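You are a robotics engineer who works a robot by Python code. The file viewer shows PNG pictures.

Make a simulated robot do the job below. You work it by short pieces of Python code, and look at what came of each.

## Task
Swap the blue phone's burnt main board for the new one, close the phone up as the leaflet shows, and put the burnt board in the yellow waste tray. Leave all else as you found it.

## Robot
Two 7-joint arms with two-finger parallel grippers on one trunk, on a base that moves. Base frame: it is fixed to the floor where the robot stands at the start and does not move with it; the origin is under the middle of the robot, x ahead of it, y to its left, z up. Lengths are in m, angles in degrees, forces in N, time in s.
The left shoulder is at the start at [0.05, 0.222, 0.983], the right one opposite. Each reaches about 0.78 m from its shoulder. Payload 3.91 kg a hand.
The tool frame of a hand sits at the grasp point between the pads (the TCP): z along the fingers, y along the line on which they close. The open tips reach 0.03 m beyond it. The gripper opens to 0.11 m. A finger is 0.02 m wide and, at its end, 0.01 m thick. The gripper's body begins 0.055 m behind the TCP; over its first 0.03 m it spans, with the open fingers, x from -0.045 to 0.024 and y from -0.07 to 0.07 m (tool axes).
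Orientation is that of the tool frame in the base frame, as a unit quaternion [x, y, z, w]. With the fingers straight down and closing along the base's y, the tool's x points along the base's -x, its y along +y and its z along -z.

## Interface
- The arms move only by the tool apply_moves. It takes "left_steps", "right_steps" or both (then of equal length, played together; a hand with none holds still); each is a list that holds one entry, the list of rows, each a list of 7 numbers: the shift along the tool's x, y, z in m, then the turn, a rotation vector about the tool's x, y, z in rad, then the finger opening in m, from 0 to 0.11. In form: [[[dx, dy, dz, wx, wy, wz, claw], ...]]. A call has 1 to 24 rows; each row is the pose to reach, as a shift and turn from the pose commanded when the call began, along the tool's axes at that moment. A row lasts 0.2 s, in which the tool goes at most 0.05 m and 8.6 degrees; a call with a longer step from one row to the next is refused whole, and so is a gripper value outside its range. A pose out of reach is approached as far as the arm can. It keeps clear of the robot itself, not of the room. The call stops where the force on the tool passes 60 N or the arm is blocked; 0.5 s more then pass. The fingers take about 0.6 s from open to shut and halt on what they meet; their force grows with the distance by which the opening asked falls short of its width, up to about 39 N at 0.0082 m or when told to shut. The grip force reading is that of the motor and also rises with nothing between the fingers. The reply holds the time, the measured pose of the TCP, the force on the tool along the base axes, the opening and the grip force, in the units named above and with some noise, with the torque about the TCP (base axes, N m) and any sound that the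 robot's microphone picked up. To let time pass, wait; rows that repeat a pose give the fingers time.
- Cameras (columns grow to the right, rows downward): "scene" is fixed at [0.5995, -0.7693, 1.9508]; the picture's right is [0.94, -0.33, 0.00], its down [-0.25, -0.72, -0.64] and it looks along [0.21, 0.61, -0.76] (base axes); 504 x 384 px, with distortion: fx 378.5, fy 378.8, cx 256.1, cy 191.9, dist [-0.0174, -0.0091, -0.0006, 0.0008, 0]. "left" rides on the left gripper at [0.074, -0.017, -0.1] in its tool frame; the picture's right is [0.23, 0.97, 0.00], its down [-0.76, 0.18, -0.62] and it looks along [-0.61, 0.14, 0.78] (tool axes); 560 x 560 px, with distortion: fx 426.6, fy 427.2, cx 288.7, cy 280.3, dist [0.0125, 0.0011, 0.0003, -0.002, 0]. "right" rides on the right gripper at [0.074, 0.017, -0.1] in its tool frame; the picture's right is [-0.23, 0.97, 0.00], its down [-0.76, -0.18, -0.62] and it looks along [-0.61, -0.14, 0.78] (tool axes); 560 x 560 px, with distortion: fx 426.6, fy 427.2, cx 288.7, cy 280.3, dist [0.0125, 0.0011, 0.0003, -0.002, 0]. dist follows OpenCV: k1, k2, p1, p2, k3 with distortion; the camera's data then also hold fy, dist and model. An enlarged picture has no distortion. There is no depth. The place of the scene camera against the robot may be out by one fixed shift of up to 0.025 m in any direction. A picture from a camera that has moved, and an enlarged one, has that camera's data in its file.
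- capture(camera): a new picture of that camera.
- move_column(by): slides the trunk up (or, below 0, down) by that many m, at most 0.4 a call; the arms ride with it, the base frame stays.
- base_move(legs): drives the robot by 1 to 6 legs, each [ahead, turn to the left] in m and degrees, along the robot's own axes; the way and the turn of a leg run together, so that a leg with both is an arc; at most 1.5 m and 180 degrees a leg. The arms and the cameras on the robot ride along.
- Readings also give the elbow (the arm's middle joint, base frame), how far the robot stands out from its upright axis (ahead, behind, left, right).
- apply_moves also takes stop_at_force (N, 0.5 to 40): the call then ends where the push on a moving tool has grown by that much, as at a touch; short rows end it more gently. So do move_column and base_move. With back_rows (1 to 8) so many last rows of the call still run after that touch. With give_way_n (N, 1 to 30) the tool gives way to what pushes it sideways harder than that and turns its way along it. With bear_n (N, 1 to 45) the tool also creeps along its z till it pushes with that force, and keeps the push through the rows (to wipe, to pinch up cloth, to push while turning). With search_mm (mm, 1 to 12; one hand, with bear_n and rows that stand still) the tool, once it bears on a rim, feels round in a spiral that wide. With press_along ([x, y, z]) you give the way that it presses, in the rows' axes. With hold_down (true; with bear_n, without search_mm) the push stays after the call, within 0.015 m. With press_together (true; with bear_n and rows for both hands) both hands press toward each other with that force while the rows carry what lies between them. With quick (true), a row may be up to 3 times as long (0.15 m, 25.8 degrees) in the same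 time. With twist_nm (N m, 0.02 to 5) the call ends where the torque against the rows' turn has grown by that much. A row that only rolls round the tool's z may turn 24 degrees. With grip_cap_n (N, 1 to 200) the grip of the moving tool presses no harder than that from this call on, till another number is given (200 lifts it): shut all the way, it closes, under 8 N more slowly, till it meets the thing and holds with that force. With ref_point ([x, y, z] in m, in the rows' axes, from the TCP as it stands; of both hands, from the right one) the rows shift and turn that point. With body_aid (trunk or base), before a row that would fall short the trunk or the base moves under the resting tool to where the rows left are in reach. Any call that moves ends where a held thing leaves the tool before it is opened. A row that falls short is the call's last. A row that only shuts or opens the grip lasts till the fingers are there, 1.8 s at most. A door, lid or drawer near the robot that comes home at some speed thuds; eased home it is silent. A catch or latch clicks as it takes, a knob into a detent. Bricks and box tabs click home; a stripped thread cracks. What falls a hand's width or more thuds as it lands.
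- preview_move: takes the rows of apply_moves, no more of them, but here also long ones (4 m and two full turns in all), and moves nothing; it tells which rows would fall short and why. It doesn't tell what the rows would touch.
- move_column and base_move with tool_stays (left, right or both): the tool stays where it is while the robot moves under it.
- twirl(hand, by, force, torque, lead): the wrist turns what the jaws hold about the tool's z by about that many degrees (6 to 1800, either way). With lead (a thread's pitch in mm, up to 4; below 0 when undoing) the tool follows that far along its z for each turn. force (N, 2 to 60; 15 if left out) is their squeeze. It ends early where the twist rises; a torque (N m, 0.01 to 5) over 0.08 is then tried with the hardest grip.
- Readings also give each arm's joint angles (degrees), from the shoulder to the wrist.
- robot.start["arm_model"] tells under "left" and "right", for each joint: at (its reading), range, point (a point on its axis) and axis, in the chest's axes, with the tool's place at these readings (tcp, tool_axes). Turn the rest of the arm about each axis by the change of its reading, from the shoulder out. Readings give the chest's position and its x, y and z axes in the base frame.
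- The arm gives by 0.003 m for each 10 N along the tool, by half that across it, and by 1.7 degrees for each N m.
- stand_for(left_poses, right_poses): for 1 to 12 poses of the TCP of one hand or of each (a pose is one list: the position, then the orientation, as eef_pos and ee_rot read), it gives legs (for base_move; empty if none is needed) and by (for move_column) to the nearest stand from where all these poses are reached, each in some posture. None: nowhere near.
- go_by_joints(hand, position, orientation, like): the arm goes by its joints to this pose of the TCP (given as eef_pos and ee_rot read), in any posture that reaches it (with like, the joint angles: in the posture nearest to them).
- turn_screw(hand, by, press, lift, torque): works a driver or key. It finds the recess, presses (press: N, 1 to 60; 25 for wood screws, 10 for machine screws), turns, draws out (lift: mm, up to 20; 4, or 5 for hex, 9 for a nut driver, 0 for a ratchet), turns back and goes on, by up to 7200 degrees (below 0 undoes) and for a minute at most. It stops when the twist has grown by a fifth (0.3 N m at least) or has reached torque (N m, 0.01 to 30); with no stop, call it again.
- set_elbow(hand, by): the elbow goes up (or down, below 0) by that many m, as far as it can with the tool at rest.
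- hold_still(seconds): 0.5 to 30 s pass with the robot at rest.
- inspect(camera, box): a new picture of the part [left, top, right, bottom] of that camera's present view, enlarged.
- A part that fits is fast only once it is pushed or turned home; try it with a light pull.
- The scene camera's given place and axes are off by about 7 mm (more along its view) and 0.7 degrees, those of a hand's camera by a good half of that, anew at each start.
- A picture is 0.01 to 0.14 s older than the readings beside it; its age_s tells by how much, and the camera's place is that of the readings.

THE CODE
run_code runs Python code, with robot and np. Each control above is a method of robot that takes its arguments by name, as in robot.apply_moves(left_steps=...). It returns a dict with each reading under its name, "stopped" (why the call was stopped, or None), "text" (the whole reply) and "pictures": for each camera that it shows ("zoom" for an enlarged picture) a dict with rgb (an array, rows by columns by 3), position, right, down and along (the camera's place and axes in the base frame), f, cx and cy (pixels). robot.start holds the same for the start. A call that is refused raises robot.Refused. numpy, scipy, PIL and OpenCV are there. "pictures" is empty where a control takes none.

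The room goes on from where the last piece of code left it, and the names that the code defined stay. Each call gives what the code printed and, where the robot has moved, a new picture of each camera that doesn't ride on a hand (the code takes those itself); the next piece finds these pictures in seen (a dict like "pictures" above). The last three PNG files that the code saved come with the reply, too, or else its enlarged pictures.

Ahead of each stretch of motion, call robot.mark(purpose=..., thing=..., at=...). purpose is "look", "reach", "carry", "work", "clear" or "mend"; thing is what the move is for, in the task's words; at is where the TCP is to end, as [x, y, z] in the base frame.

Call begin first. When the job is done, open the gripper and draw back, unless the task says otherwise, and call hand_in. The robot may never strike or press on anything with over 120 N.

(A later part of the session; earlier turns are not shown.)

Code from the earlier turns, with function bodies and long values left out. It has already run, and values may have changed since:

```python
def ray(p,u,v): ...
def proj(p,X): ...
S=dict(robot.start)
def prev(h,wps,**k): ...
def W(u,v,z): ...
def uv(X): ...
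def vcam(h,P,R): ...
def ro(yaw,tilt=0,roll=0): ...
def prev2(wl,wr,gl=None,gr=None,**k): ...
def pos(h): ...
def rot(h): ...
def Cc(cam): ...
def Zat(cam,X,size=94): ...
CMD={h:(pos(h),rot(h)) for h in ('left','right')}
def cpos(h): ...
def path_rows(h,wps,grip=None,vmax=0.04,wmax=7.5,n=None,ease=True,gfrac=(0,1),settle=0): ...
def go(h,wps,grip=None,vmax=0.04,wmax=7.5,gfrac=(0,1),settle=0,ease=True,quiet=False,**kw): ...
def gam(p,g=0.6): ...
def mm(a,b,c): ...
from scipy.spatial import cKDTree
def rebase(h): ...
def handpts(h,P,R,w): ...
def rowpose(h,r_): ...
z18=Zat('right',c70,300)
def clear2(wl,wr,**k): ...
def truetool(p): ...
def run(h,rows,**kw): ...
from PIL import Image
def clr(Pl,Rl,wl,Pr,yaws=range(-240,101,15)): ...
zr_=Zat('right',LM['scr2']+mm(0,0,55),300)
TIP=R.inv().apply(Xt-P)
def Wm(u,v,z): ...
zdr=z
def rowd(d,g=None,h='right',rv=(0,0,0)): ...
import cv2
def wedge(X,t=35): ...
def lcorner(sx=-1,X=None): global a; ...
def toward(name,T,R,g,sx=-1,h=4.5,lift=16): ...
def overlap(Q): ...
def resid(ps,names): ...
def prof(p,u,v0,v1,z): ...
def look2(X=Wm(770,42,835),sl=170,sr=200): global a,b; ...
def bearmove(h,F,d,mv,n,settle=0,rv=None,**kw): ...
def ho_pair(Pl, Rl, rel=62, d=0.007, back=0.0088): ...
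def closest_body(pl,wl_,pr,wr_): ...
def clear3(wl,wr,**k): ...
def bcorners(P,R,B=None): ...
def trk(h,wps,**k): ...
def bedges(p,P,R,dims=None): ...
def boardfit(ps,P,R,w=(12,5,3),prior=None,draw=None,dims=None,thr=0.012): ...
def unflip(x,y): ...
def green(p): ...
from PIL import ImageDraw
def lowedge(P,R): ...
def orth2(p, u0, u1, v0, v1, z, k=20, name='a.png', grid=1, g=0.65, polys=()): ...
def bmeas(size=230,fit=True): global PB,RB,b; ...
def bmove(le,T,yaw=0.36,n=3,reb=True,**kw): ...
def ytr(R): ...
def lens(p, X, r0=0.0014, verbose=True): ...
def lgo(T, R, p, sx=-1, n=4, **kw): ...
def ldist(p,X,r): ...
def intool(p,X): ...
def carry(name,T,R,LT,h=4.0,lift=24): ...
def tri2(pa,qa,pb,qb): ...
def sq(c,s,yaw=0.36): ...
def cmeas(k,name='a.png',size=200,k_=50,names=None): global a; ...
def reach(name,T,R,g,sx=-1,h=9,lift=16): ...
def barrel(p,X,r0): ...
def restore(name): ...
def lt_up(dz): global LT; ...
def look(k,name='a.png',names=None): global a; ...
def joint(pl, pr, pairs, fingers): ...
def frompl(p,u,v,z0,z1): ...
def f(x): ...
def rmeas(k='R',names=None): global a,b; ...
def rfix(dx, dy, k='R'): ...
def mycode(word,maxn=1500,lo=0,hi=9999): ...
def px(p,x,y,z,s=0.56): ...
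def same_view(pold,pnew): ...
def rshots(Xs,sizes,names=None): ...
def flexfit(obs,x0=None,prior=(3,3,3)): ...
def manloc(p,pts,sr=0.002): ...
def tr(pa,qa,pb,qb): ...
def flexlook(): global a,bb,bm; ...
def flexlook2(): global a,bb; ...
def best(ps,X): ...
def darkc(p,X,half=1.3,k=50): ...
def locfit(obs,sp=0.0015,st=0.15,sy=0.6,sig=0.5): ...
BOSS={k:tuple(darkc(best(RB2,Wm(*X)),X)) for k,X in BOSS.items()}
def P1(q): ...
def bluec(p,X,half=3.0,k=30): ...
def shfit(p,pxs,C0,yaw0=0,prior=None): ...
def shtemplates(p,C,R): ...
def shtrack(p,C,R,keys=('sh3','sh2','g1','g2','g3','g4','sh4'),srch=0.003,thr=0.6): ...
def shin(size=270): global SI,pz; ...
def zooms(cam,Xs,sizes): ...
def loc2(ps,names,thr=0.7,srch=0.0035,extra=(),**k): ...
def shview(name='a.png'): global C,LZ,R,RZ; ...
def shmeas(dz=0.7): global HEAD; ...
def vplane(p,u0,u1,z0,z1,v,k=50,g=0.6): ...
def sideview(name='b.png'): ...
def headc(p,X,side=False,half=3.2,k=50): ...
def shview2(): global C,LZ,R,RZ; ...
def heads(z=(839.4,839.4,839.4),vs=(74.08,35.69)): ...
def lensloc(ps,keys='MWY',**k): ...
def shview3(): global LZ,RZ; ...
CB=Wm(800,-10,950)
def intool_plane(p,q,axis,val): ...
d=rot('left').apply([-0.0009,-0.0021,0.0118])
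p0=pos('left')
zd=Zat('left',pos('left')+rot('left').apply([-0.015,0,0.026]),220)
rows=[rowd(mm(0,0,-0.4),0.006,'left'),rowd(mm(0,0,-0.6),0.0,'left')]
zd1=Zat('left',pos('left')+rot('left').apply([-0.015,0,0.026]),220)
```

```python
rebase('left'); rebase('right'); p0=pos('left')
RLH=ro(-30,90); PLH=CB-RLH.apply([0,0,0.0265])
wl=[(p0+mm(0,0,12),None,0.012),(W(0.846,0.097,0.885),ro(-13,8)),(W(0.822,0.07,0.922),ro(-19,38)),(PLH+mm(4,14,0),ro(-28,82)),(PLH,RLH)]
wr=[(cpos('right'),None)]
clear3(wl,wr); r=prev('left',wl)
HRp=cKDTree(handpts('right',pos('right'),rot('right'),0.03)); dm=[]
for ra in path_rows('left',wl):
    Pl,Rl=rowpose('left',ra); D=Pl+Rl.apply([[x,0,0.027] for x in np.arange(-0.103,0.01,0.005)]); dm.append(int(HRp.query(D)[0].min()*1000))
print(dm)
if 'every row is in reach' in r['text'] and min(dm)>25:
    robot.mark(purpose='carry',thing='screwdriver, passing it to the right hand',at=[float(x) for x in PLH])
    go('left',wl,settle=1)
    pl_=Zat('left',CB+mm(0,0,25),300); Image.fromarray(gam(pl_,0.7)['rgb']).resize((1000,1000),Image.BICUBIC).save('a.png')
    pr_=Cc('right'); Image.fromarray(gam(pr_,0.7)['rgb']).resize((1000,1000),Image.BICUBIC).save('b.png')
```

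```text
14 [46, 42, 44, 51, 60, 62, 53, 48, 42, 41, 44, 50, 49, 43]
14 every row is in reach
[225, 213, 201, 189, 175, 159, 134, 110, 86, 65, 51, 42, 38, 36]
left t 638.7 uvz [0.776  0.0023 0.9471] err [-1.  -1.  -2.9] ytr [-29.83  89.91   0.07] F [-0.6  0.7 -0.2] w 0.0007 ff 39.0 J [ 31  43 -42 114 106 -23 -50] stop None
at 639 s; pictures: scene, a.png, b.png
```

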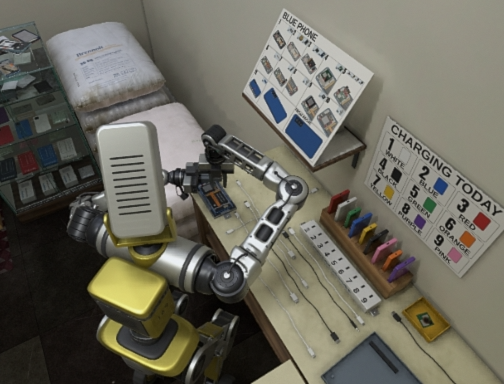

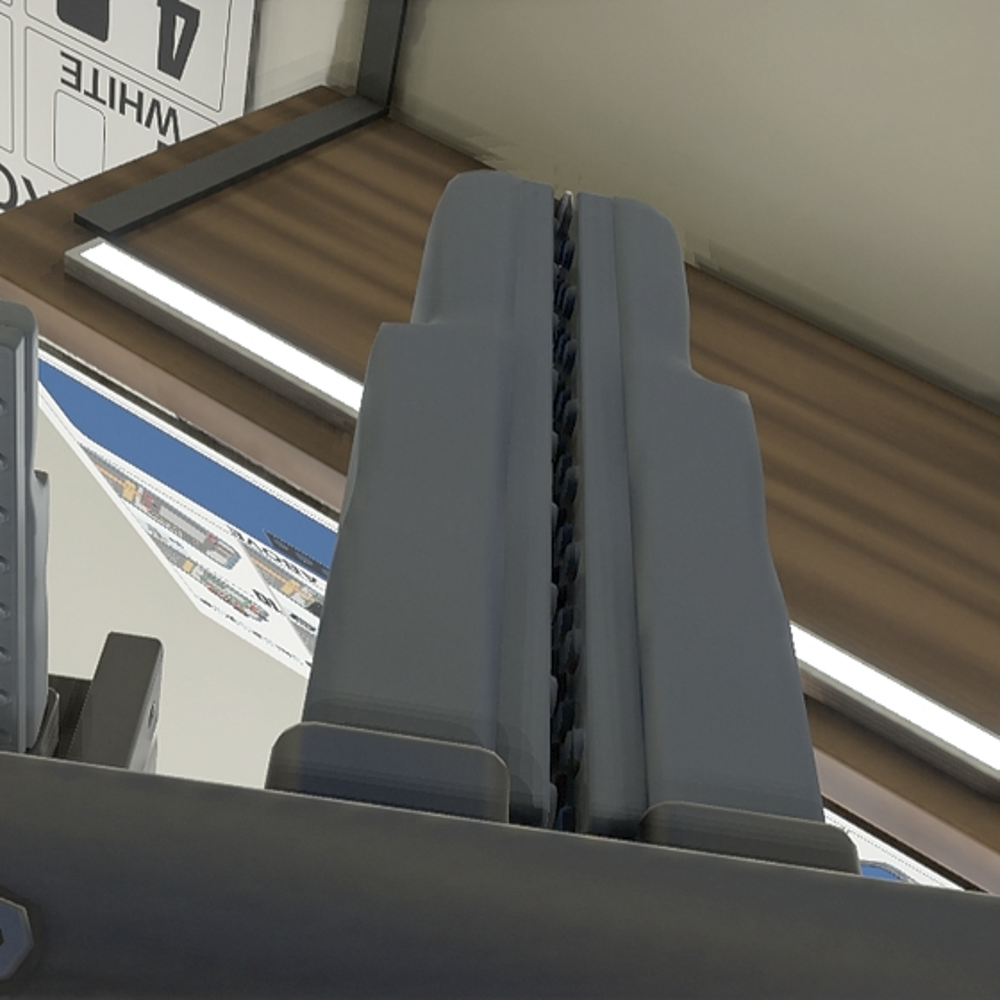

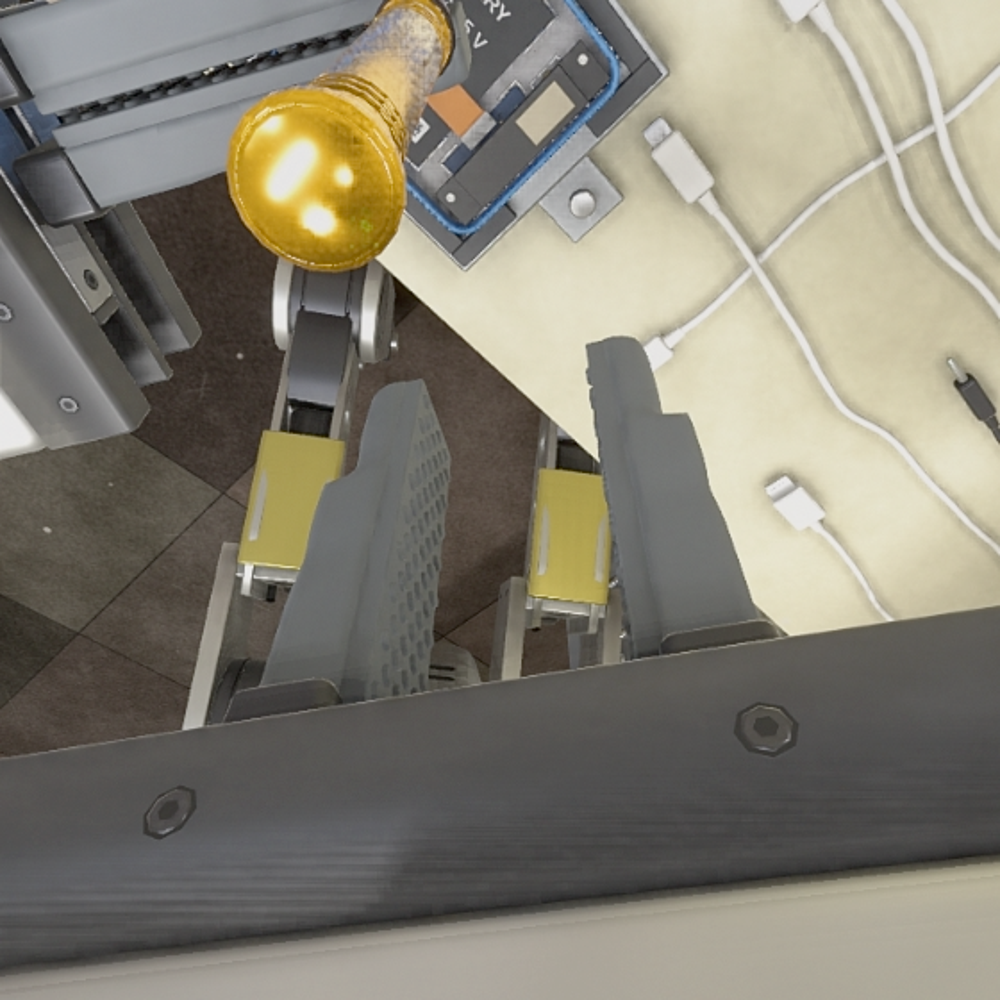

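```python
Pl,Rl=truetool(pl_); Pr,Rr=truetool(pr_)
tipL=intool_plane(pl_,(569,190),1,0.0); print('tip in left',tipL.round(2), intool_plane(zd1,(583,201),1,0.0).round(2))
def dl(s,lean=0.0,z0=27.0,x0=10.75): return Pl+Rl.apply(np.array([x0-s*np.cos(lean),0,z0+s*np.sin(lean)])/1000)
for lean in (-2,0,2,4):
    print(lean,[((proj(pr_,dl(s,np.radians(lean)))+.5)/.56).round().tolist() for s in (45.2,108,111)])
o,d=ray(pr_,*P1((318,178))); 
for s in (108,110,111):
    z=dl(s)[2]; X=o+d*(z-o[2])/d[2]; print(s,'cap in left',(Rl.inv().apply(X-Pl)*1000).round(1),'in right',(Rr.inv().apply(X-Pr)*1000).round(1),'dia',178*.56/pr_['f']*((X-o)@pr_['along'])*1000)
```

```text
tip in left [10.75  0.   27.28] [11.39  0.   25.91]
-2 [[406.0, 44.0], [294.0, 185.0], [284.0, 198.0]]
0 [[417.0, 41.0], [339.0, 174.0], [332.0, 186.0]]
2 [[427.0, 38.0], [386.0, 162.0], [382.0, 173.0]]
4 [[438.0, 35.0], [433.0, 149.0], [432.0, 159.0]]
108 cap in left [-97.2   0.1  25.3] in right [ 63.5  -0.7 -37.6] dia 13.87660842839376
110 cap in left [-99.2   0.5  25.9] in right [ 63.9  -0.1 -39.6] dia 13.429003350484363
111 cap in left [-100.2    0.8   26.2] in right [ 64.1   0.2 -40.6] dia 13.205200811529604
at 639 s; pictures: none, as the robot has not moved
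```

```python
rebase('right'); p0,r0=CMD['right']
robot.mark(purpose='reach',thing='screwdriver, from behind',at=[float(x) for x in p0+r0.apply([0.0637,-0.0004,0.0112])])
go('right',[(p0+r0.apply([0.045,-0.0004,0.002]),None,0.025),(p0+r0.apply([0.0637,-0.0004,0.0075]),None,0.012)],grip=0.026,settle=1)
def hoview():
    global pl_,pr_
    pr_=Zat('right',pos('right')+rot('right').apply([0,0,0.03]),200); Image.fromarray(gam(pr_,0.7)['rgb']).resize((1000,1000),Image.BICUBIC).save('b.png')
    pl_=Zat('left',CB+mm(0,0,15),200); Image.fromarray(gam(pl_,0.7)['rgb']).resize((1000,1000),Image.BICUBIC).save('a.png')
hoview()
```

```text
right t 640.0 uvz [ 0.7983 -0.0103  0.9979] err [ 0.   0.2 -1.3] ytr [-120.21    0.4    -0.04] F [0.6 0.7 0.2] w 0.026 ff 0.0 J [101   7 -84  74 -81 100  46] stop None
at 640 s; pictures: scene, b.png, a.png
```

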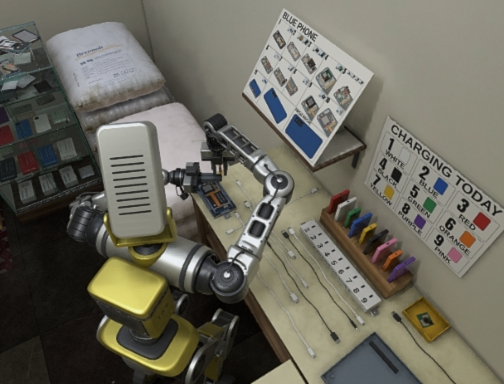

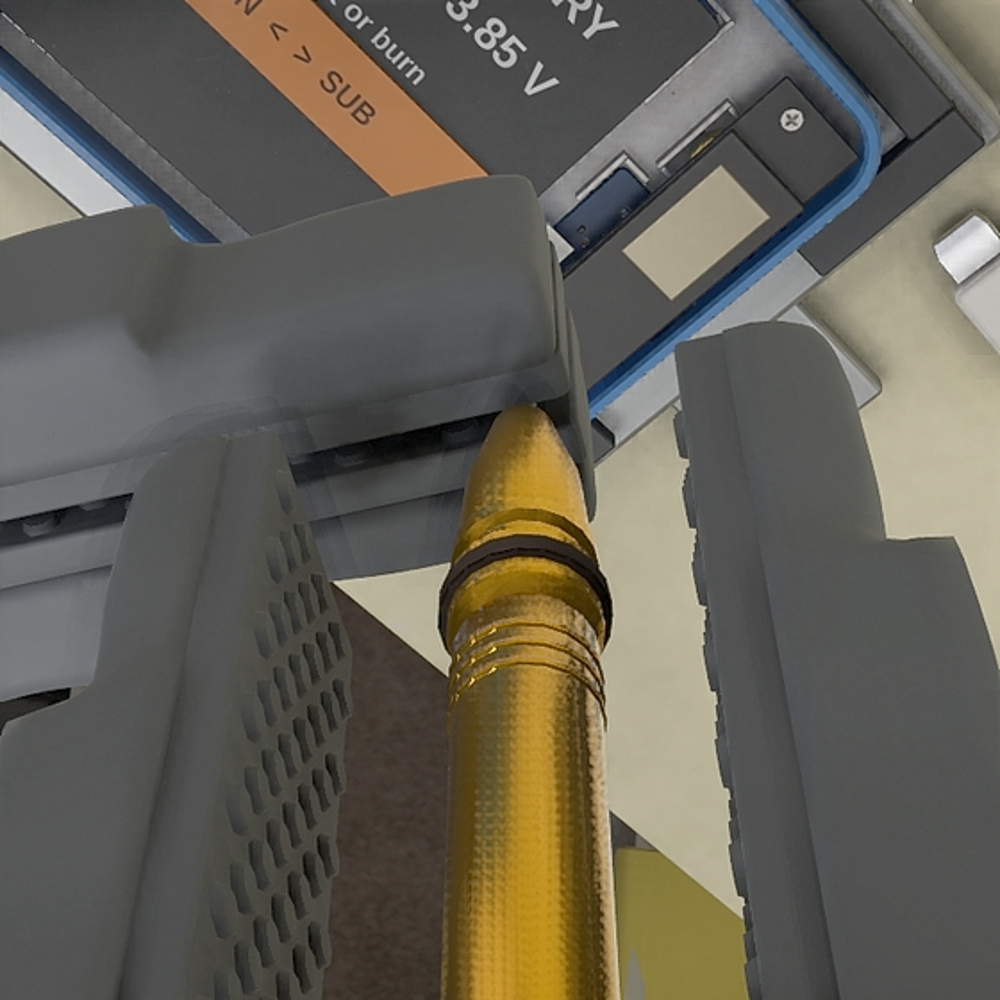

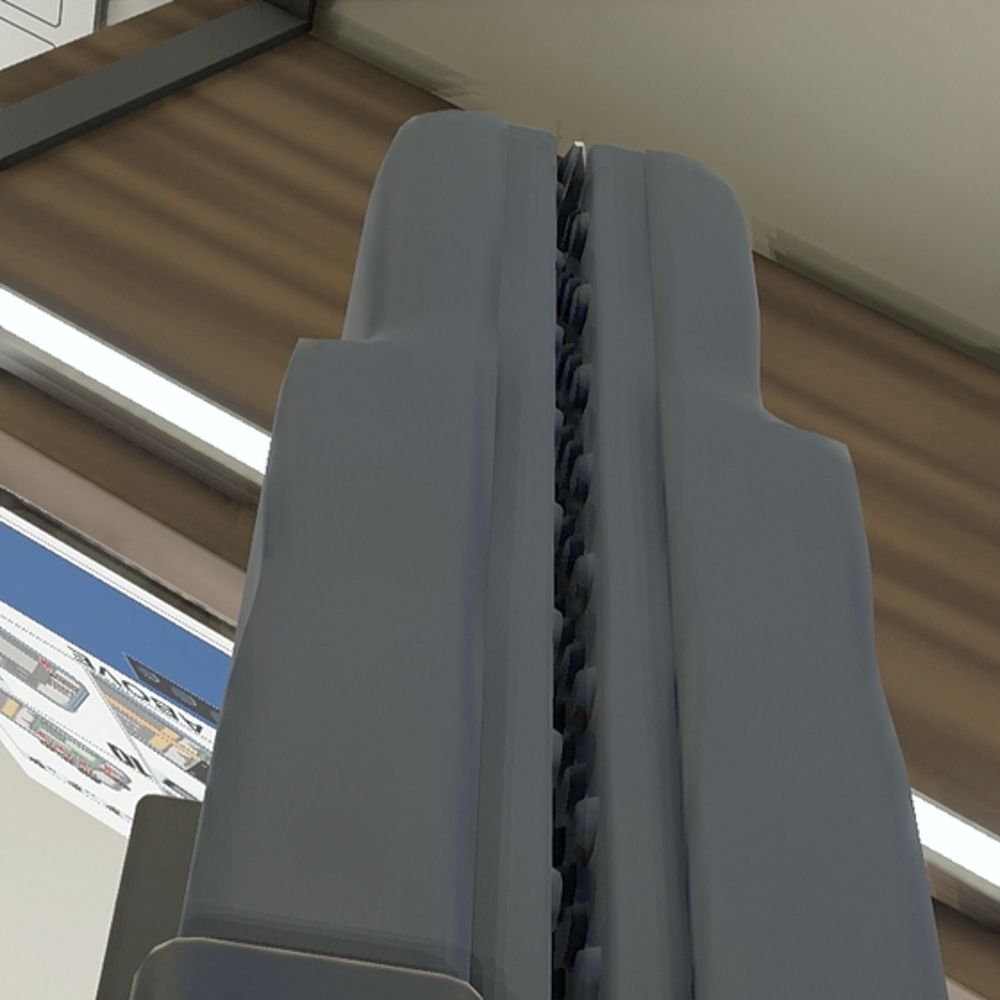

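```python
def ringfit(p,c=None):
    # dark ring's outline: leftmost and rightmost points and the front edge
    g=p['rgb'].astype(float); return g
Pl,Rl=truetool(pl_); Pr,Rr=truetool(pr_)
for s in (0,21.7,45.2,111): print(s,(Rr.inv().apply(dl(s,np.radians(-0.5))-Pr)*1000).round(2))
for z in (0.015,0.016,0.017,0.018):
    A=intool_plane(pr_,(526,622),2,z); Pc=Pr+Rr.apply(A/1000); print(z,A.round(2),'dia',round(172*.56/pr_['f']*((Pc-pr_['position'])@pr_['along'])*1000,2))
Image.fromarray(gam(zr_,0.7)['rgb']).resize((1000,1000),Image.BICUBIC).save('a.png')
Image.fromarray(gam(z18,0.7)['rgb']).resize((1000,1000),Image.BICUBIC).save('b.png')
print(TIP)
```

```text
0 [ 0.19  1.51 61.76]
21.7 [ 0.    1.4  40.06]
45.2 [-0.2   1.27 16.56]
111 [ -0.78   0.93 -49.23]
0.015 [-0.17  1.42 15.  ] dia 11.18
0.016 [-0.84  1.27 16.  ] dia 11.28
0.017 [-1.51  1.13 17.  ] dia 11.38
0.018 [-2.19  0.98 18.  ] dia 11.48
[-0.0006  0.0001  0.0592]
at 640 s; pictures: a.png, b.png
```

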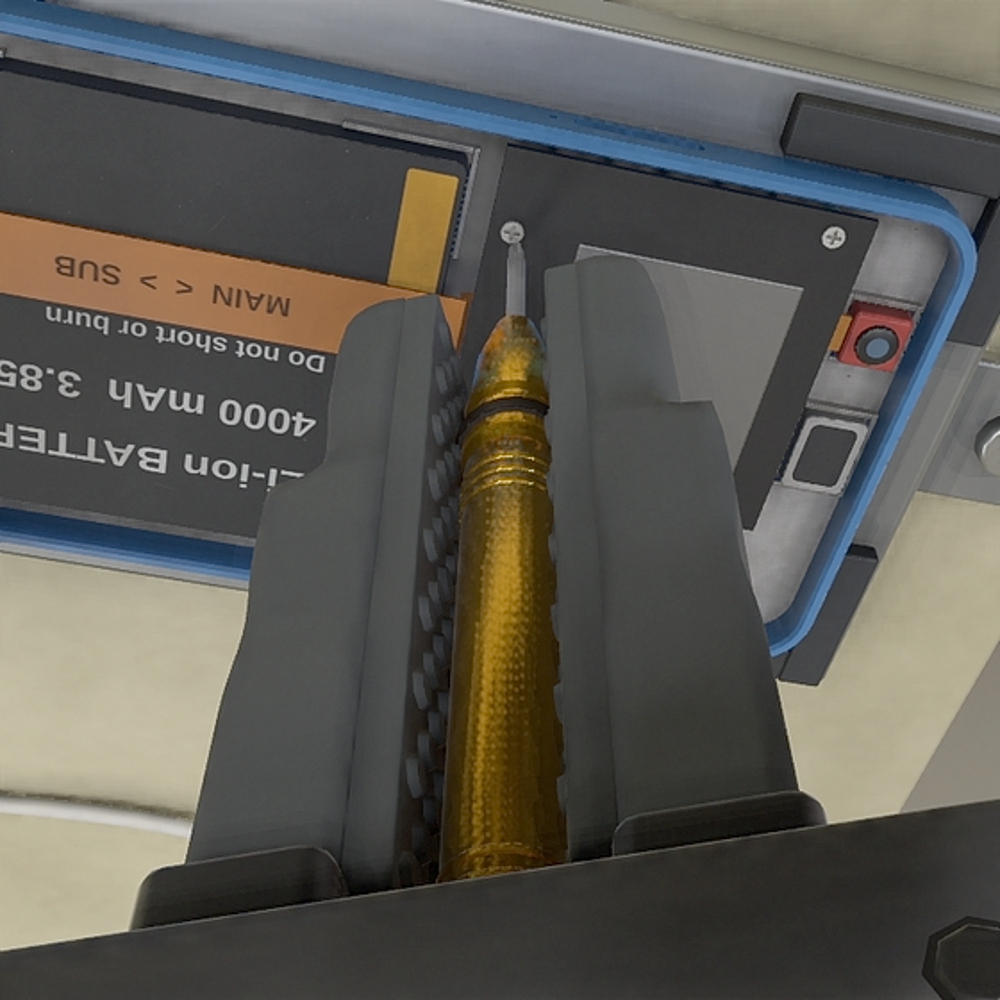

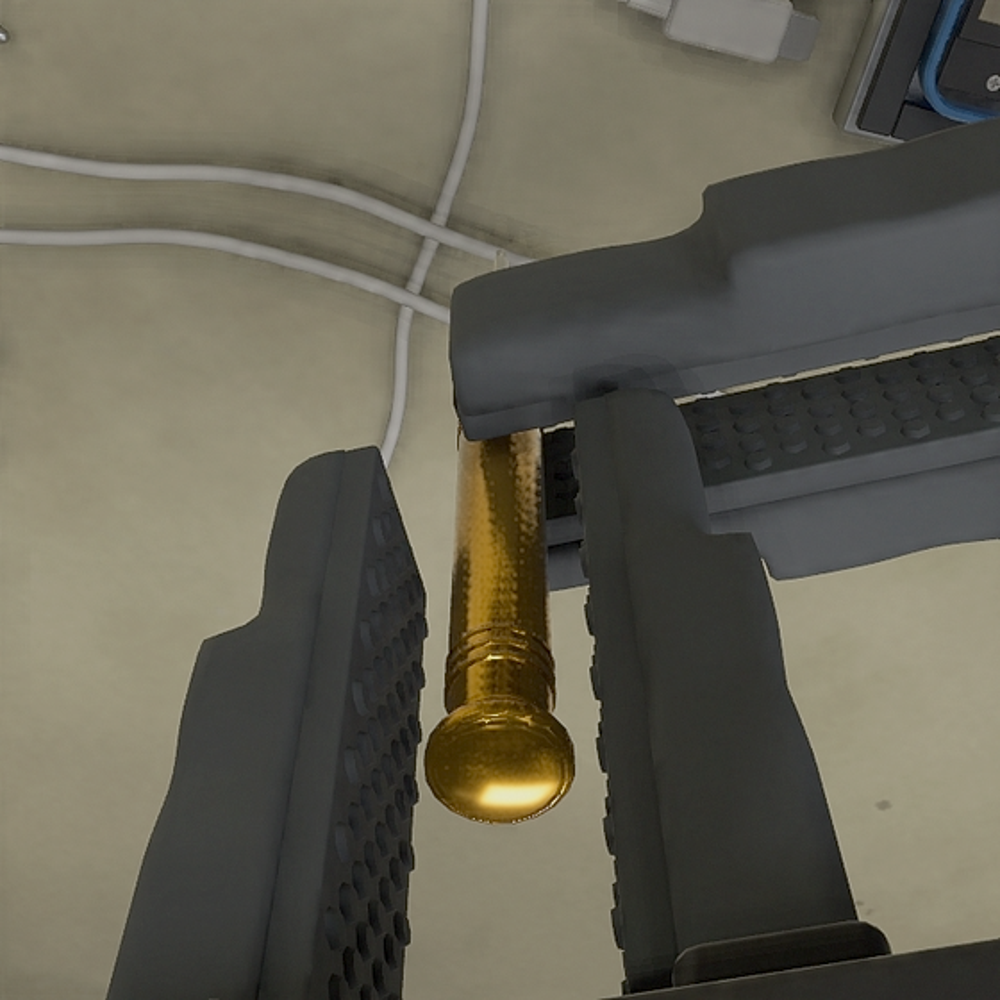

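```python
pw=Zat('right',pos('right')+rot('right').apply([0,0,0.008]),300)
def side_ortho(p,x,k=9,z0=-48,z1=68):
    P,R=truetool(p); ys=(np.arange(20*k)+.5)/k-10; zs=z0+(np.arange((z1-z0)*k)+.5)/k; Y,Z_=np.meshgrid(ys,zs)
    X=P+R.apply(np.c_[np.full(Y.size,x),Y.ravel(),Z_.ravel()]/1000); q=proj(p,X).astype(np.float32).reshape(*Y.shape,2)
    im=Image.fromarray(cv2.remap(gam(p,0.6)['rgb'],q[...,0],q[...,1],cv2.INTER_CUBIC)); dr=ImageDraw.Draw(im)
    for z in range(z0,z1,2):
        dr.line([(0,(z-z0)*k),(6,(z-z0)*k)],fill='cyan')
        if z%4==0: dr.text((8,(z-z0)*k-5),str(z),fill='cyan')
    dr.line([(10*k,0),(10*k,im.height)],fill='cyan'); return im
o=Image.new('RGB',(180*4,116*9))
for i,(p,x) in enumerate(((zr_,4.0),(pw,4.0),(zr_,0),(pw,0))): o.paste(side_ortho(p,x),(180*i,0))
o.save('a.png')
```

```text
at 640 s; pictures: a.png
```

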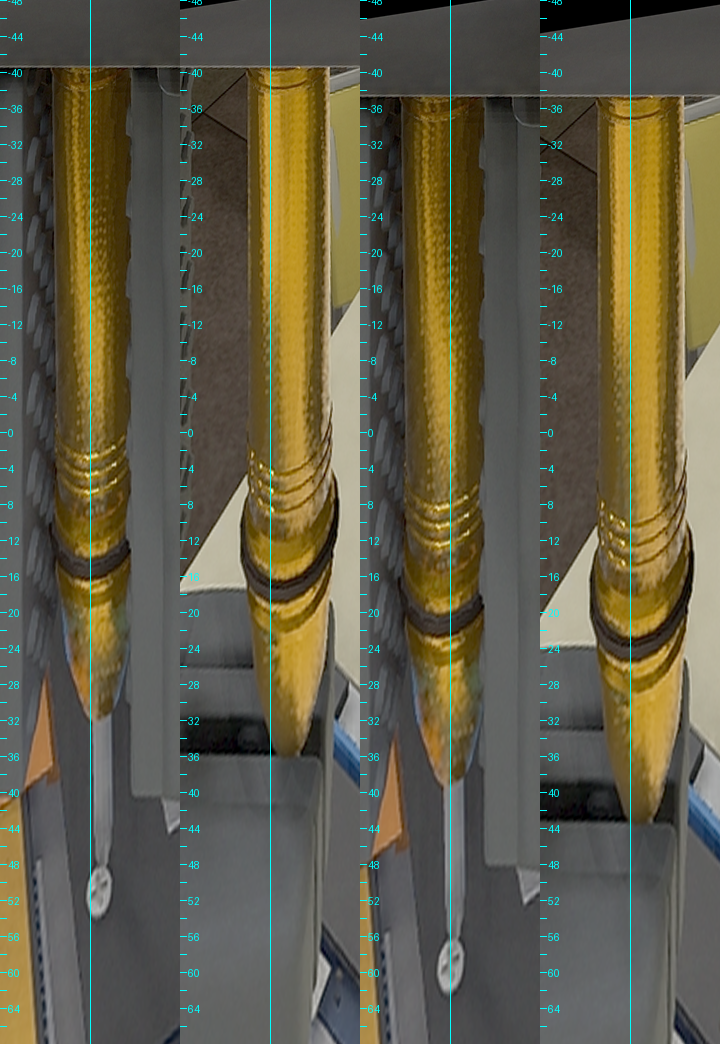

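```python
p0,r0=CMD['right']
rows=[[0,0.0007,0.0010,0,0,0,0.022],[0,0.0012,0.0018,0,0,0,0.017],[0,0.0012,0.0018,0,0,0,0.017]]
r=run('right',rows)
def hocheck():
    global pw,pl_,Pl,Rl,Pr,Rr
    pw=Zat('right',pos('right')+rot('right').apply([0,0,0.022]),160); pl_=Cc('left')
    Pl,Rl=truetool(pl_); Pr,Rr=truetool(pw)
    for s in (0,45.2,111): print(s,(Rr.inv().apply(dl(s,np.radians(-0.5))-Pr)*1000).round(2))
    return side_ortho(pw,0,k=16,z0=0,z1=46)
im=hocheck(); im.save('a.png')
```

```text
right t 640.7 uvz [ 0.799  -0.0124  0.9972] err [-0.4 -1.3 -0.2] ytr [-120.25    0.42   -0.09] F [0.4 0.7 0.1] w 0.0172 ff 0.1 J [101   7 -84  75 -81 100  46] stop None
  M [0.0, 0.05, -0.01]
0 [ 1.68 -0.02 61.16]
45.2 [ 1.28 -0.29 15.96]
111 [  0.68  -0.68 -49.83]
at 641 s; pictures: scene, a.png
```

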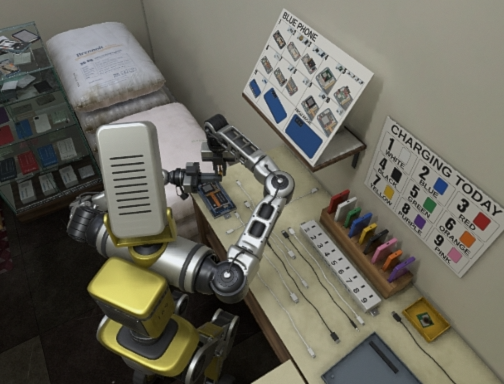

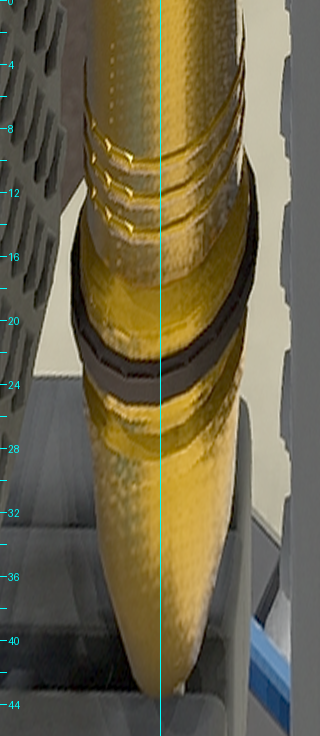

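```python
pw2=Zat('right',pos('right')+rot('right').apply([0,0,0.008]),300)
pg=Zat('right',pos('right')+rot('right').apply([0,0,-0.030]),94)
o=Image.new('RGB',(180+400,116*9)); o.paste(side_ortho(pw2,4.0),(0,0)); o.paste(side_ortho(pg,4.0,k=20,z0=-44,z1=-24),(180,0)); o.paste(side_ortho(pw,4.0,k=20,z0=0,z1=32),(180,404)); o.save('a.png')
```

```text
at 641 s; pictures: a.png
```

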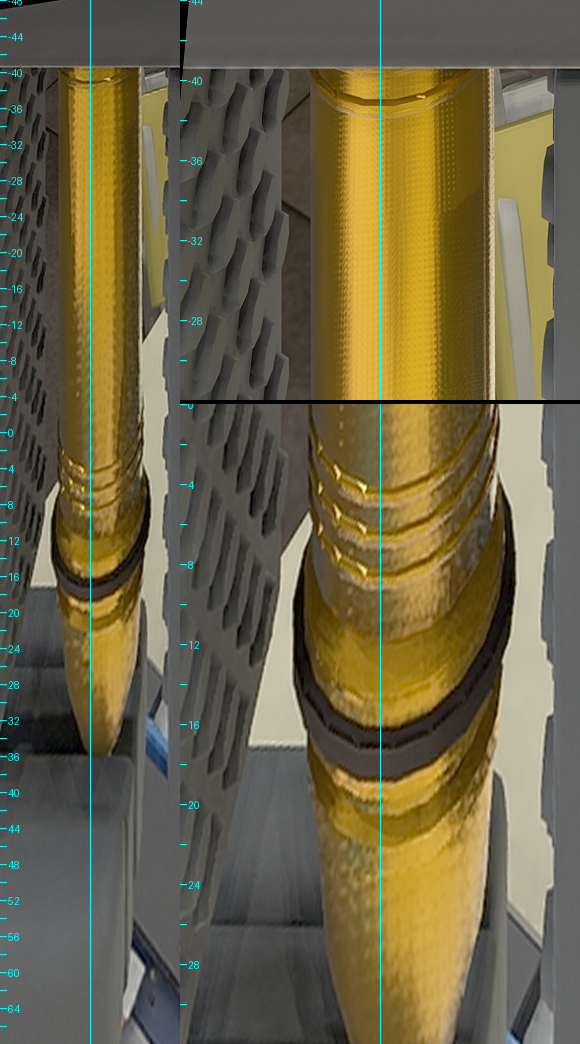

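```python
def strips():
    a_=Zat('right',pos('right')+rot('right').apply([0,0,0.022]),160); g_=Zat('right',pos('right')+rot('right').apply([0,0,-0.030]),94)
    return a_,g_
def zshift(p_old,p_new,z0,z1,k=25):
    def prof(p,a,b):
        P,R=truetool(p); ys=np.linspace(-3,3,61); zs=np.arange(a,b,1/k); Y,Z_=np.meshgrid(ys,zs)
        X=P+R.apply(np.c_[np.full(Y.size,4.0),Y.ravel(),Z_.ravel()]/1000); q=proj(p,X).astype(np.float32).reshape(*Y.shape,2)
        g=cv2.remap(p['rgb'],q[...,0],q[...,1],cv2.INTER_CUBIC).astype(np.float32).sum(2); g=np.log(g+30); return (cv2.GaussianBlur(g,(0,0),1.5)-cv2.GaussianBlur(g,(1,0),0.1,sigmaY=10)).astype(np.float32)
    T=prof(p_old,z0,z1)[:,12:-12]; I=prof(p_new,z0-1.6,z1+1.6); M=cv2.matchTemplate(I,T,cv2.TM_CCOEFF_NORMED); _,sc,_,(x,y)=cv2.minMaxLoc(M)
    return (y/k-1.6),(x-12)*0.1,round(sc,2)
ref=(pw,pg)
def relmove(ref):
    cur=strips(); s1=zshift(ref[1],cur[1],-39.6,-37.6); s2=zshift(ref[0],cur[0],15,21)
    dx=(s2[0]-s1[0])/(1.68-0.88); dz=s1[0]-0.88*dx; print(s1,s2,'dx',round(dx,2),'dz',round(dz,2)); return cur
r=run('right',[[0.0008,0,0,0,0,0,0.017]]*2)
cur=relmove(ref)
Pr,Rr=truetool(cur[0]); pl_=Cc('left'); Pl,Rl=truetool(pl_)
for s in (0,45.2,111): print(s,(Rr.inv().apply(dl(s,np.radians(-0.5))-Pr)*1000).round(2))
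```

```text
right t 641.4 uvz [ 0.7991 -0.0104  0.9942] err [-0.6  0.  -3.2] ytr [-120.28    0.42   -0.11] F [-1.1  0.8  0.1] w 0.0172 ff 0.1 J [101   7 -84  74 -81 100  46] stop None
  M [0.01, -0.02, 0.02]
(-1.1600000000000001, -0.8, 0.38) (-0.16000000000000014, -0.30000000000000004, 0.28) dx 1.25 dz -2.26
0 [-0.16  0.96 58.06]
45.2 [-0.55  0.66 12.86]
111 [ -1.11   0.21 -52.94]
at 641 s; pictures: scene, 2981_zoom.png, 2983_zoom.png
```

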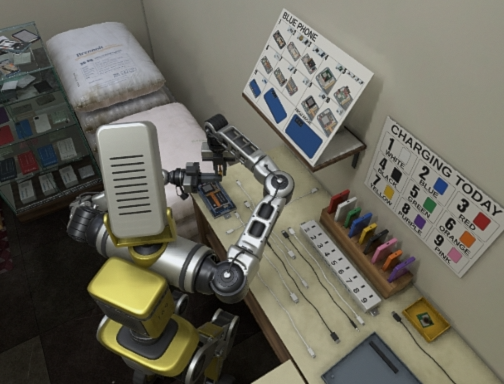

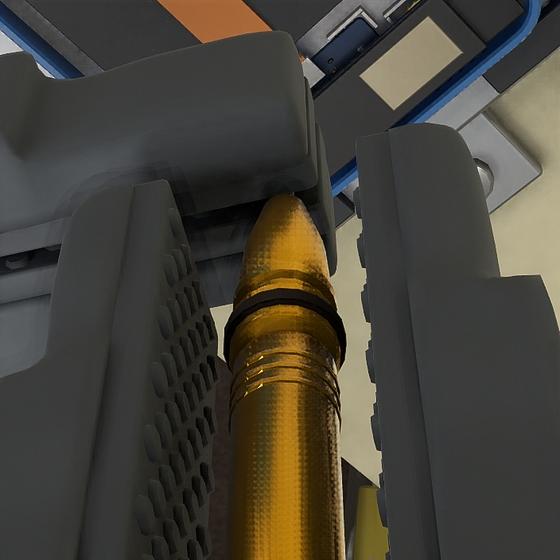

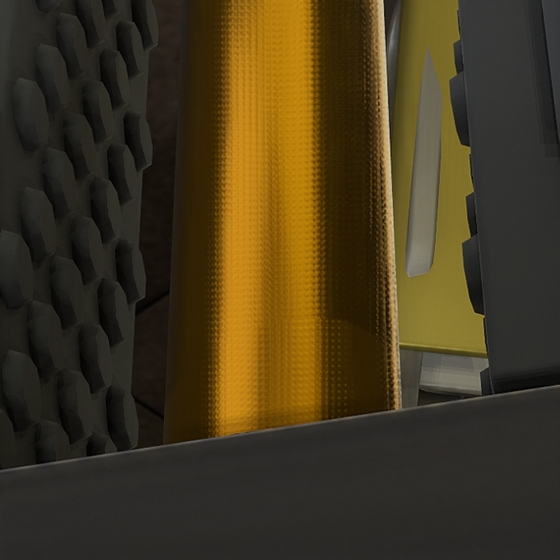

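```python
o=Image.new('RGB',(800,920))
o.paste(side_ortho(ref[0],4.0,k=20,z0=-4,z1=42),(0,0)); o.paste(side_ortho(cur[0],4.0,k=20,z0=-4,z1=42),(400,0)); o.save('a.png')
o=Image.new('RGB',(800,400))
o.paste(side_ortho(ref[1],4.0,k=20,z0=-44,z1=-24),(0,0)); o.paste(side_ortho(cur[1],4.0,k=20,z0=-44,z1=-24),(400,0)); o.save('b.png')
```

```text
at 641 s; pictures: a.png, b.png
```

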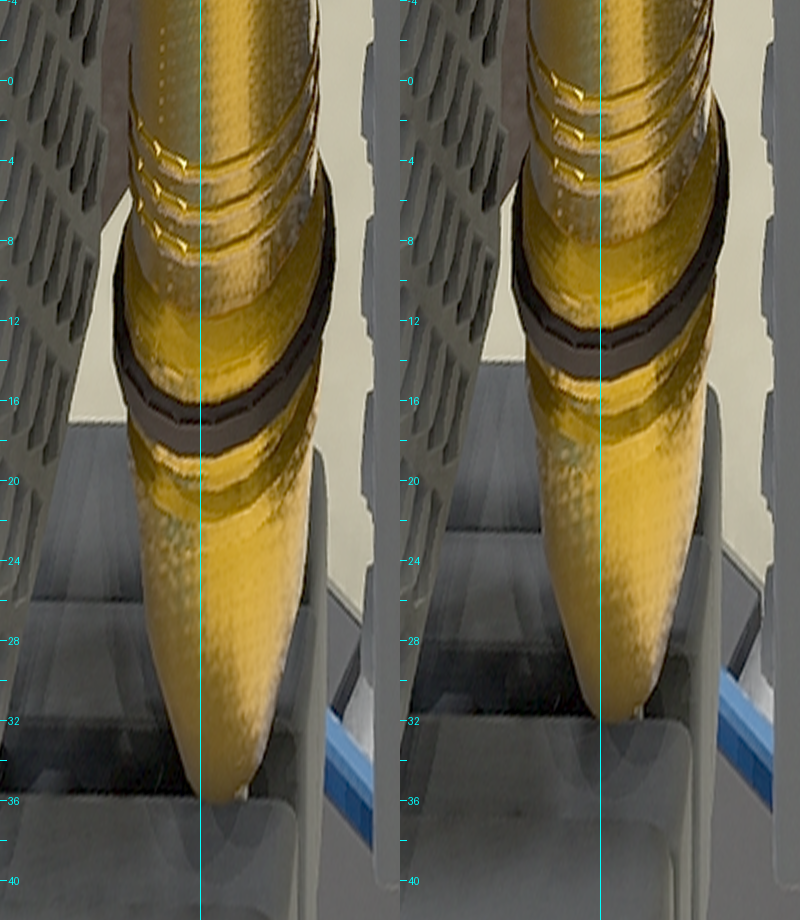

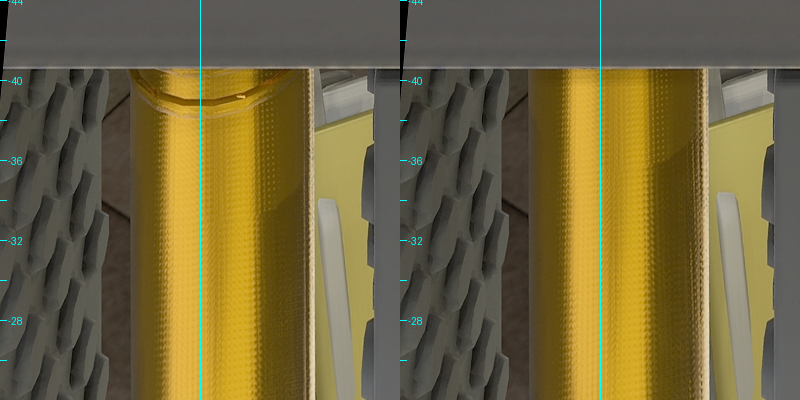

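```python
rebase_keep=CMD['right']
r=run('right',[[0,0,0,0,0,0,g] for g in (0.012,0.0,0.0,0.0)],grip_cap_n=200)
print(uv(S['left_force']))
assert 0.008<S['right_grip_width']<0.0105
robot.mark(purpose='clear',thing='screwdriver, now in the right hand',at=[float(x) for x in pos('left')])
r=run('left',[[0,0,0,0,0,0,g] for g in (0.008,0.024)])
Pr,Rr=pos('right'),rot('right'); Xt=Pr+Rr.apply([0,0,0.0583])
tl=Zat('left',Xt+mm(0,0,8),110); tr_=Zat('right',Xt+mm(0,0,8),110)
Image.fromarray(gam(tl,0.7)['rgb']).resize((1000,1000),Image.BICUBIC).save('a.png'); Image.fromarray(gam(tr_,0.7)['rgb']).resize((1000,1000),Image.BICUBIC).save('b.png')
```

```text
right t 642.8 uvz [ 0.7993 -0.0106  0.9945] err [-0.4 -0.2 -2.9] ytr [-120.29    0.42   -0.21] F [ 0.4 -0.3 -0.3] w 0.0092 ff 38.8 J [101   7 -84  74 -81 100  46] stop None
  > left_mean force: [-0.1, -0.44, -0.38]
  > right_mean force: [-0.12, 0.02, 0.18]
  M [-0.04, 0.04, -0.01]
[ 0.5009 -0.5992  0.    ]
left t 643.8 uvz [0.7763 0.002  0.9474] err [-0.8 -1.2 -2.6] ytr [-29.84  90.27   0.08] F [-0.5  0.5 -0.3] w 0.0236 ff 0.0 J [ 30  43 -42 114 106 -23 -51] stop None
  > left_mean force: [-0.03, 0.09, -0.28]
  > right_mean force: [-0.02, 0.07, 0.07]
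  M [-0.01, -0.01, 0.02]
at 644 s; pictures: scene, a.png, b.png
```

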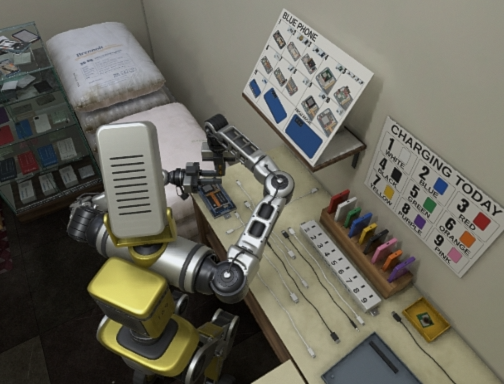

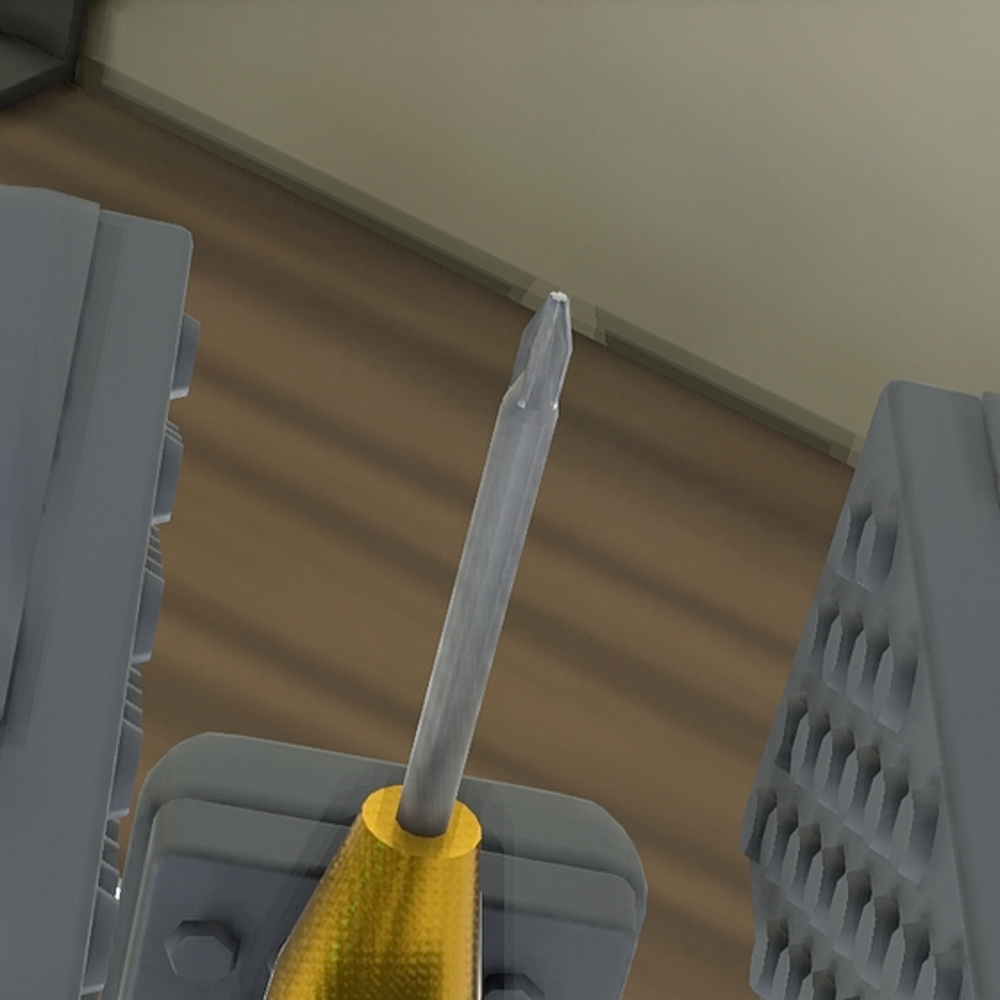

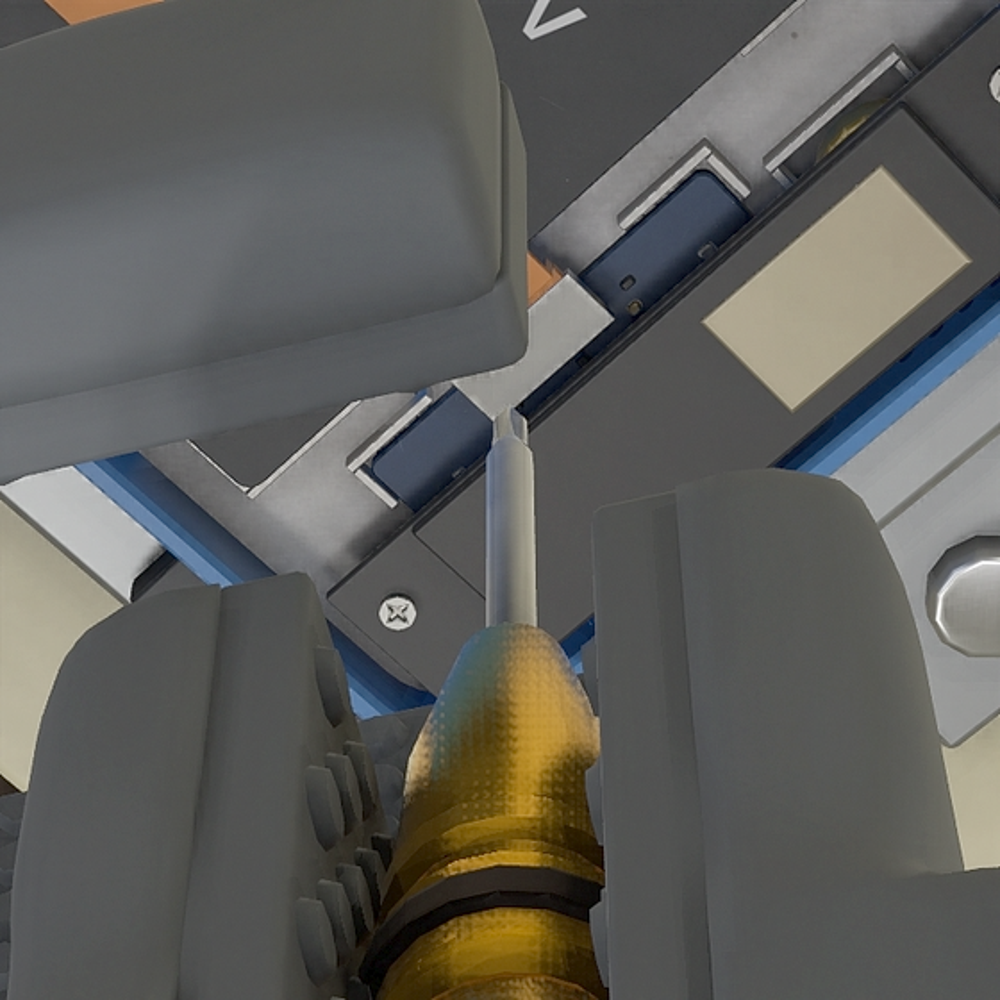

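```python
Pr,Rr=truetool(tr_)
def inR(p,q,axis,val):
    o,d=ray(p,*P1(q)); o=Rr.inv().apply(o-Pr); d=Rr.inv().apply(d); return (o+d*(val-o[axis])/d[axis])*1000
print('cam',(Rr.inv().apply(tl['position']-Pr)*1000).round(1))
sy=-np.sign(Rr.inv().apply(tl['position']-Pr)[1])
for nm,q,y in(('tip',(559,296),0),('base',(422,822),0),('padL',(137,880),sy*0.0055),('padL2',(122,990),sy*0.0055),('padR',(634,930),sy*0.0055),('padR2',(620,995),sy*0.0055),('padend',(250,808),sy*0.0055),('padend2',(580,856),sy*0.0055),('bump',(202,950),sy*0.005)): print(nm,inR(tl,q,1,y).round(2))
for z in (0.058,0.0585,0.059): print(inR(tr_,(512,407),2,z).round(2))
```

```text
cam [ -15.8 -119.8  119.9]
tip [-0.13  0.   58.75]
base [-0.24 -0.   36.12]
padL [-10.08   5.5   27.04]
padL2 [-9.8   5.5  21.39]
padR [ 9.94  5.5  28.88]
padR2 [10.16  5.5  25.52]
padend [-6.29  5.5  31.48]
padend2 [ 6.96  5.5  32.01]
bump [-6.99  5.   24.51]
[ 0.52  0.4  58.  ]
[ 0.28  0.35 58.5 ]
[ 0.03  0.29 59.  ]
at 644 s; pictures: none, as the robot has not moved
```

```python
TIP=np.array([0.0,0.00025,0.05875])
rebase('left'); rebase('right'); pl,pr=pos('left'),pos('right'); zl=rot('left').apply([0,0,1])
POBS=Wm(634,114,900); ROBS=ro(-30,38)
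for k in '123': print(k,clr(POBS,ROBS,0.11,Wm(*BOSS[k][:2],837.5+57)).min())
pv=vcam('left',POBS,ROBS); print(proj(pv,[Wm(*BOSS[k]) for k in '123']).round(),uv(pv['position'])*1000)
S2=Wm(*BOSS['2'][:2],838.7)
wl=[(pl-zl*0.035,None,0.02),(Wm(690,70,935),ro(-30,65),0.04),(POBS,ROBS,0.04)]
wr=[(pr+mm(0,0,1),ro(-112),0.001),(Wm(785,5,975),ro(-70),0.04),(Wm(765,28,935),ro(-10),0.04),(S2+mm(0,0,58.75+12),ro(50),0.04),(S2+mm(0,0,58.75+5),ro(80),0.04)]
clear2(wl,wr,gl=0.11,wmax=8.2); prev2(wl,wr,gl=0.11,wmax=8.2); trk('right',wr)
r=robot.capture(camera='right'); print([k for k in r.keys()])
```

```text
1 22
2 47
3 75
[[303. 220.]
 [251. 226.]
 [270. 244.]] [521.8518 158.9416 934.2851]
[(0.008, 0.855), (0.009, 0.855), (0.008, 0.855), (0.009, 0.855), (0.011, 0.855), (0.013, 0.857), (0.016, 0.86), (0.019, 0.864), (0.021, 0.867), (0.023, 0.871), (0.026, 0.874), (0.03, 0.877), (0.025, 0.881), (0.024, 0.884), (0.025, 0.888), (0.034, 0.891), (0.046, 0.894), (0.052, 0.897), (0.054, 0.896), (0.056, 0.892), (0.061, 0.887), (0.066, 0.882), (0.067, 0.877), (0.069, 0.873), (0.071, 0.87)]
Traceback (most recent call last):
  File "code446", line 10, in <module>
    clear2(wl,wr,gl=0.11,wmax=8.2); prev2(wl,wr,gl=0.11,wmax=8.2); trk('right',wr)
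                                    ~~~~~^^^^^^^^^^^^^^^^^^^^^^^^
  File "code24", line 12, in prev2
    a,b=rows2(wl,wr,gl,gr,**k); r=robot.preview_move(left_steps=[a],right_steps=[b]); print(len(a),r['text']); return r
                                  ~~~~~~~~~~~~~~~~~~^^^^^^^^^^^^^^^^^^^^^^^^^^^^^^^^
Refused: the rows must be a list of 1 to 24 entries
at 644 s; pictures: none, as the robot has not moved
```

```python
wl=[(pl-zl*0.035,None,0.014),(Wm(690,70,935),ro(-30,65),0.03),(POBS+mm(4,-3,3),ro(-30,40),0.02),(POBS,ROBS,0.001)]
wr=[(pr+mm(0,0,0.5),ro(-102),0.001),(Wm(785,5,975),ro(-60),0.04),(Wm(765,28,935),ro(-5),0.04),(S2+mm(0,0,58.75+8),ro(58),0.04)]
clear2(wl,wr,gl=0.11,wmax=8.2,gfrac=(0.15,0.6)); r=prev2(wl,wr,gl=0.11,wmax=8.2,gfrac=(0.15,0.6)); trk('right',wr)
r2=robot.capture(camera='right'); print([k for k in r2.keys()])
```

```text
[(0.007, 0.855), (0.008, 0.855), (0.011, 0.855), (0.018, 0.855), (0.029, 0.862), (0.041, 0.869), (0.053, 0.876), (0.065, 0.883), (0.077, 0.889), (0.081, 0.892), (0.083, 0.892), (0.084, 0.883), (0.08, 0.877), (0.073, 0.873), (0.069, 0.873), (0.071, 0.872), (0.076, 0.872), (0.08, 0.871), (0.076, 0.871), (0.073, 0.871), (0.072, 0.87), (0.073, 0.87), (0.074, 0.87)]
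23 every row is in reach
right [ 0.799 -0.011  0.995] J [100   7 -83  75 -82 100  28] err 0.0 elb [ 0.86 -0.29  1.13] wr [ 0.8  -0.01  1.18]
right [0.785 0.005 0.975] J [ 98   4 -83  73 -85  99 -13] err 0.0 elb [ 0.85 -0.27  1.12] wr [0.79 0.01 1.16]
right [0.765 0.028 0.935] J [ 94  -1 -85  70 -88  95 -67] err 0.0 elb [ 0.83 -0.25  1.1 ] wr [0.76 0.03 1.13]
right [0.754 0.036 0.905] J [  91   -3  -87   69  -90   93 -129] err 0.0 elb [ 0.83 -0.24  1.08] wr [0.75 0.04 1.1 ]
['stopped', 'text', 'taken', 'pictures']
at 644 s; pictures: scene
```

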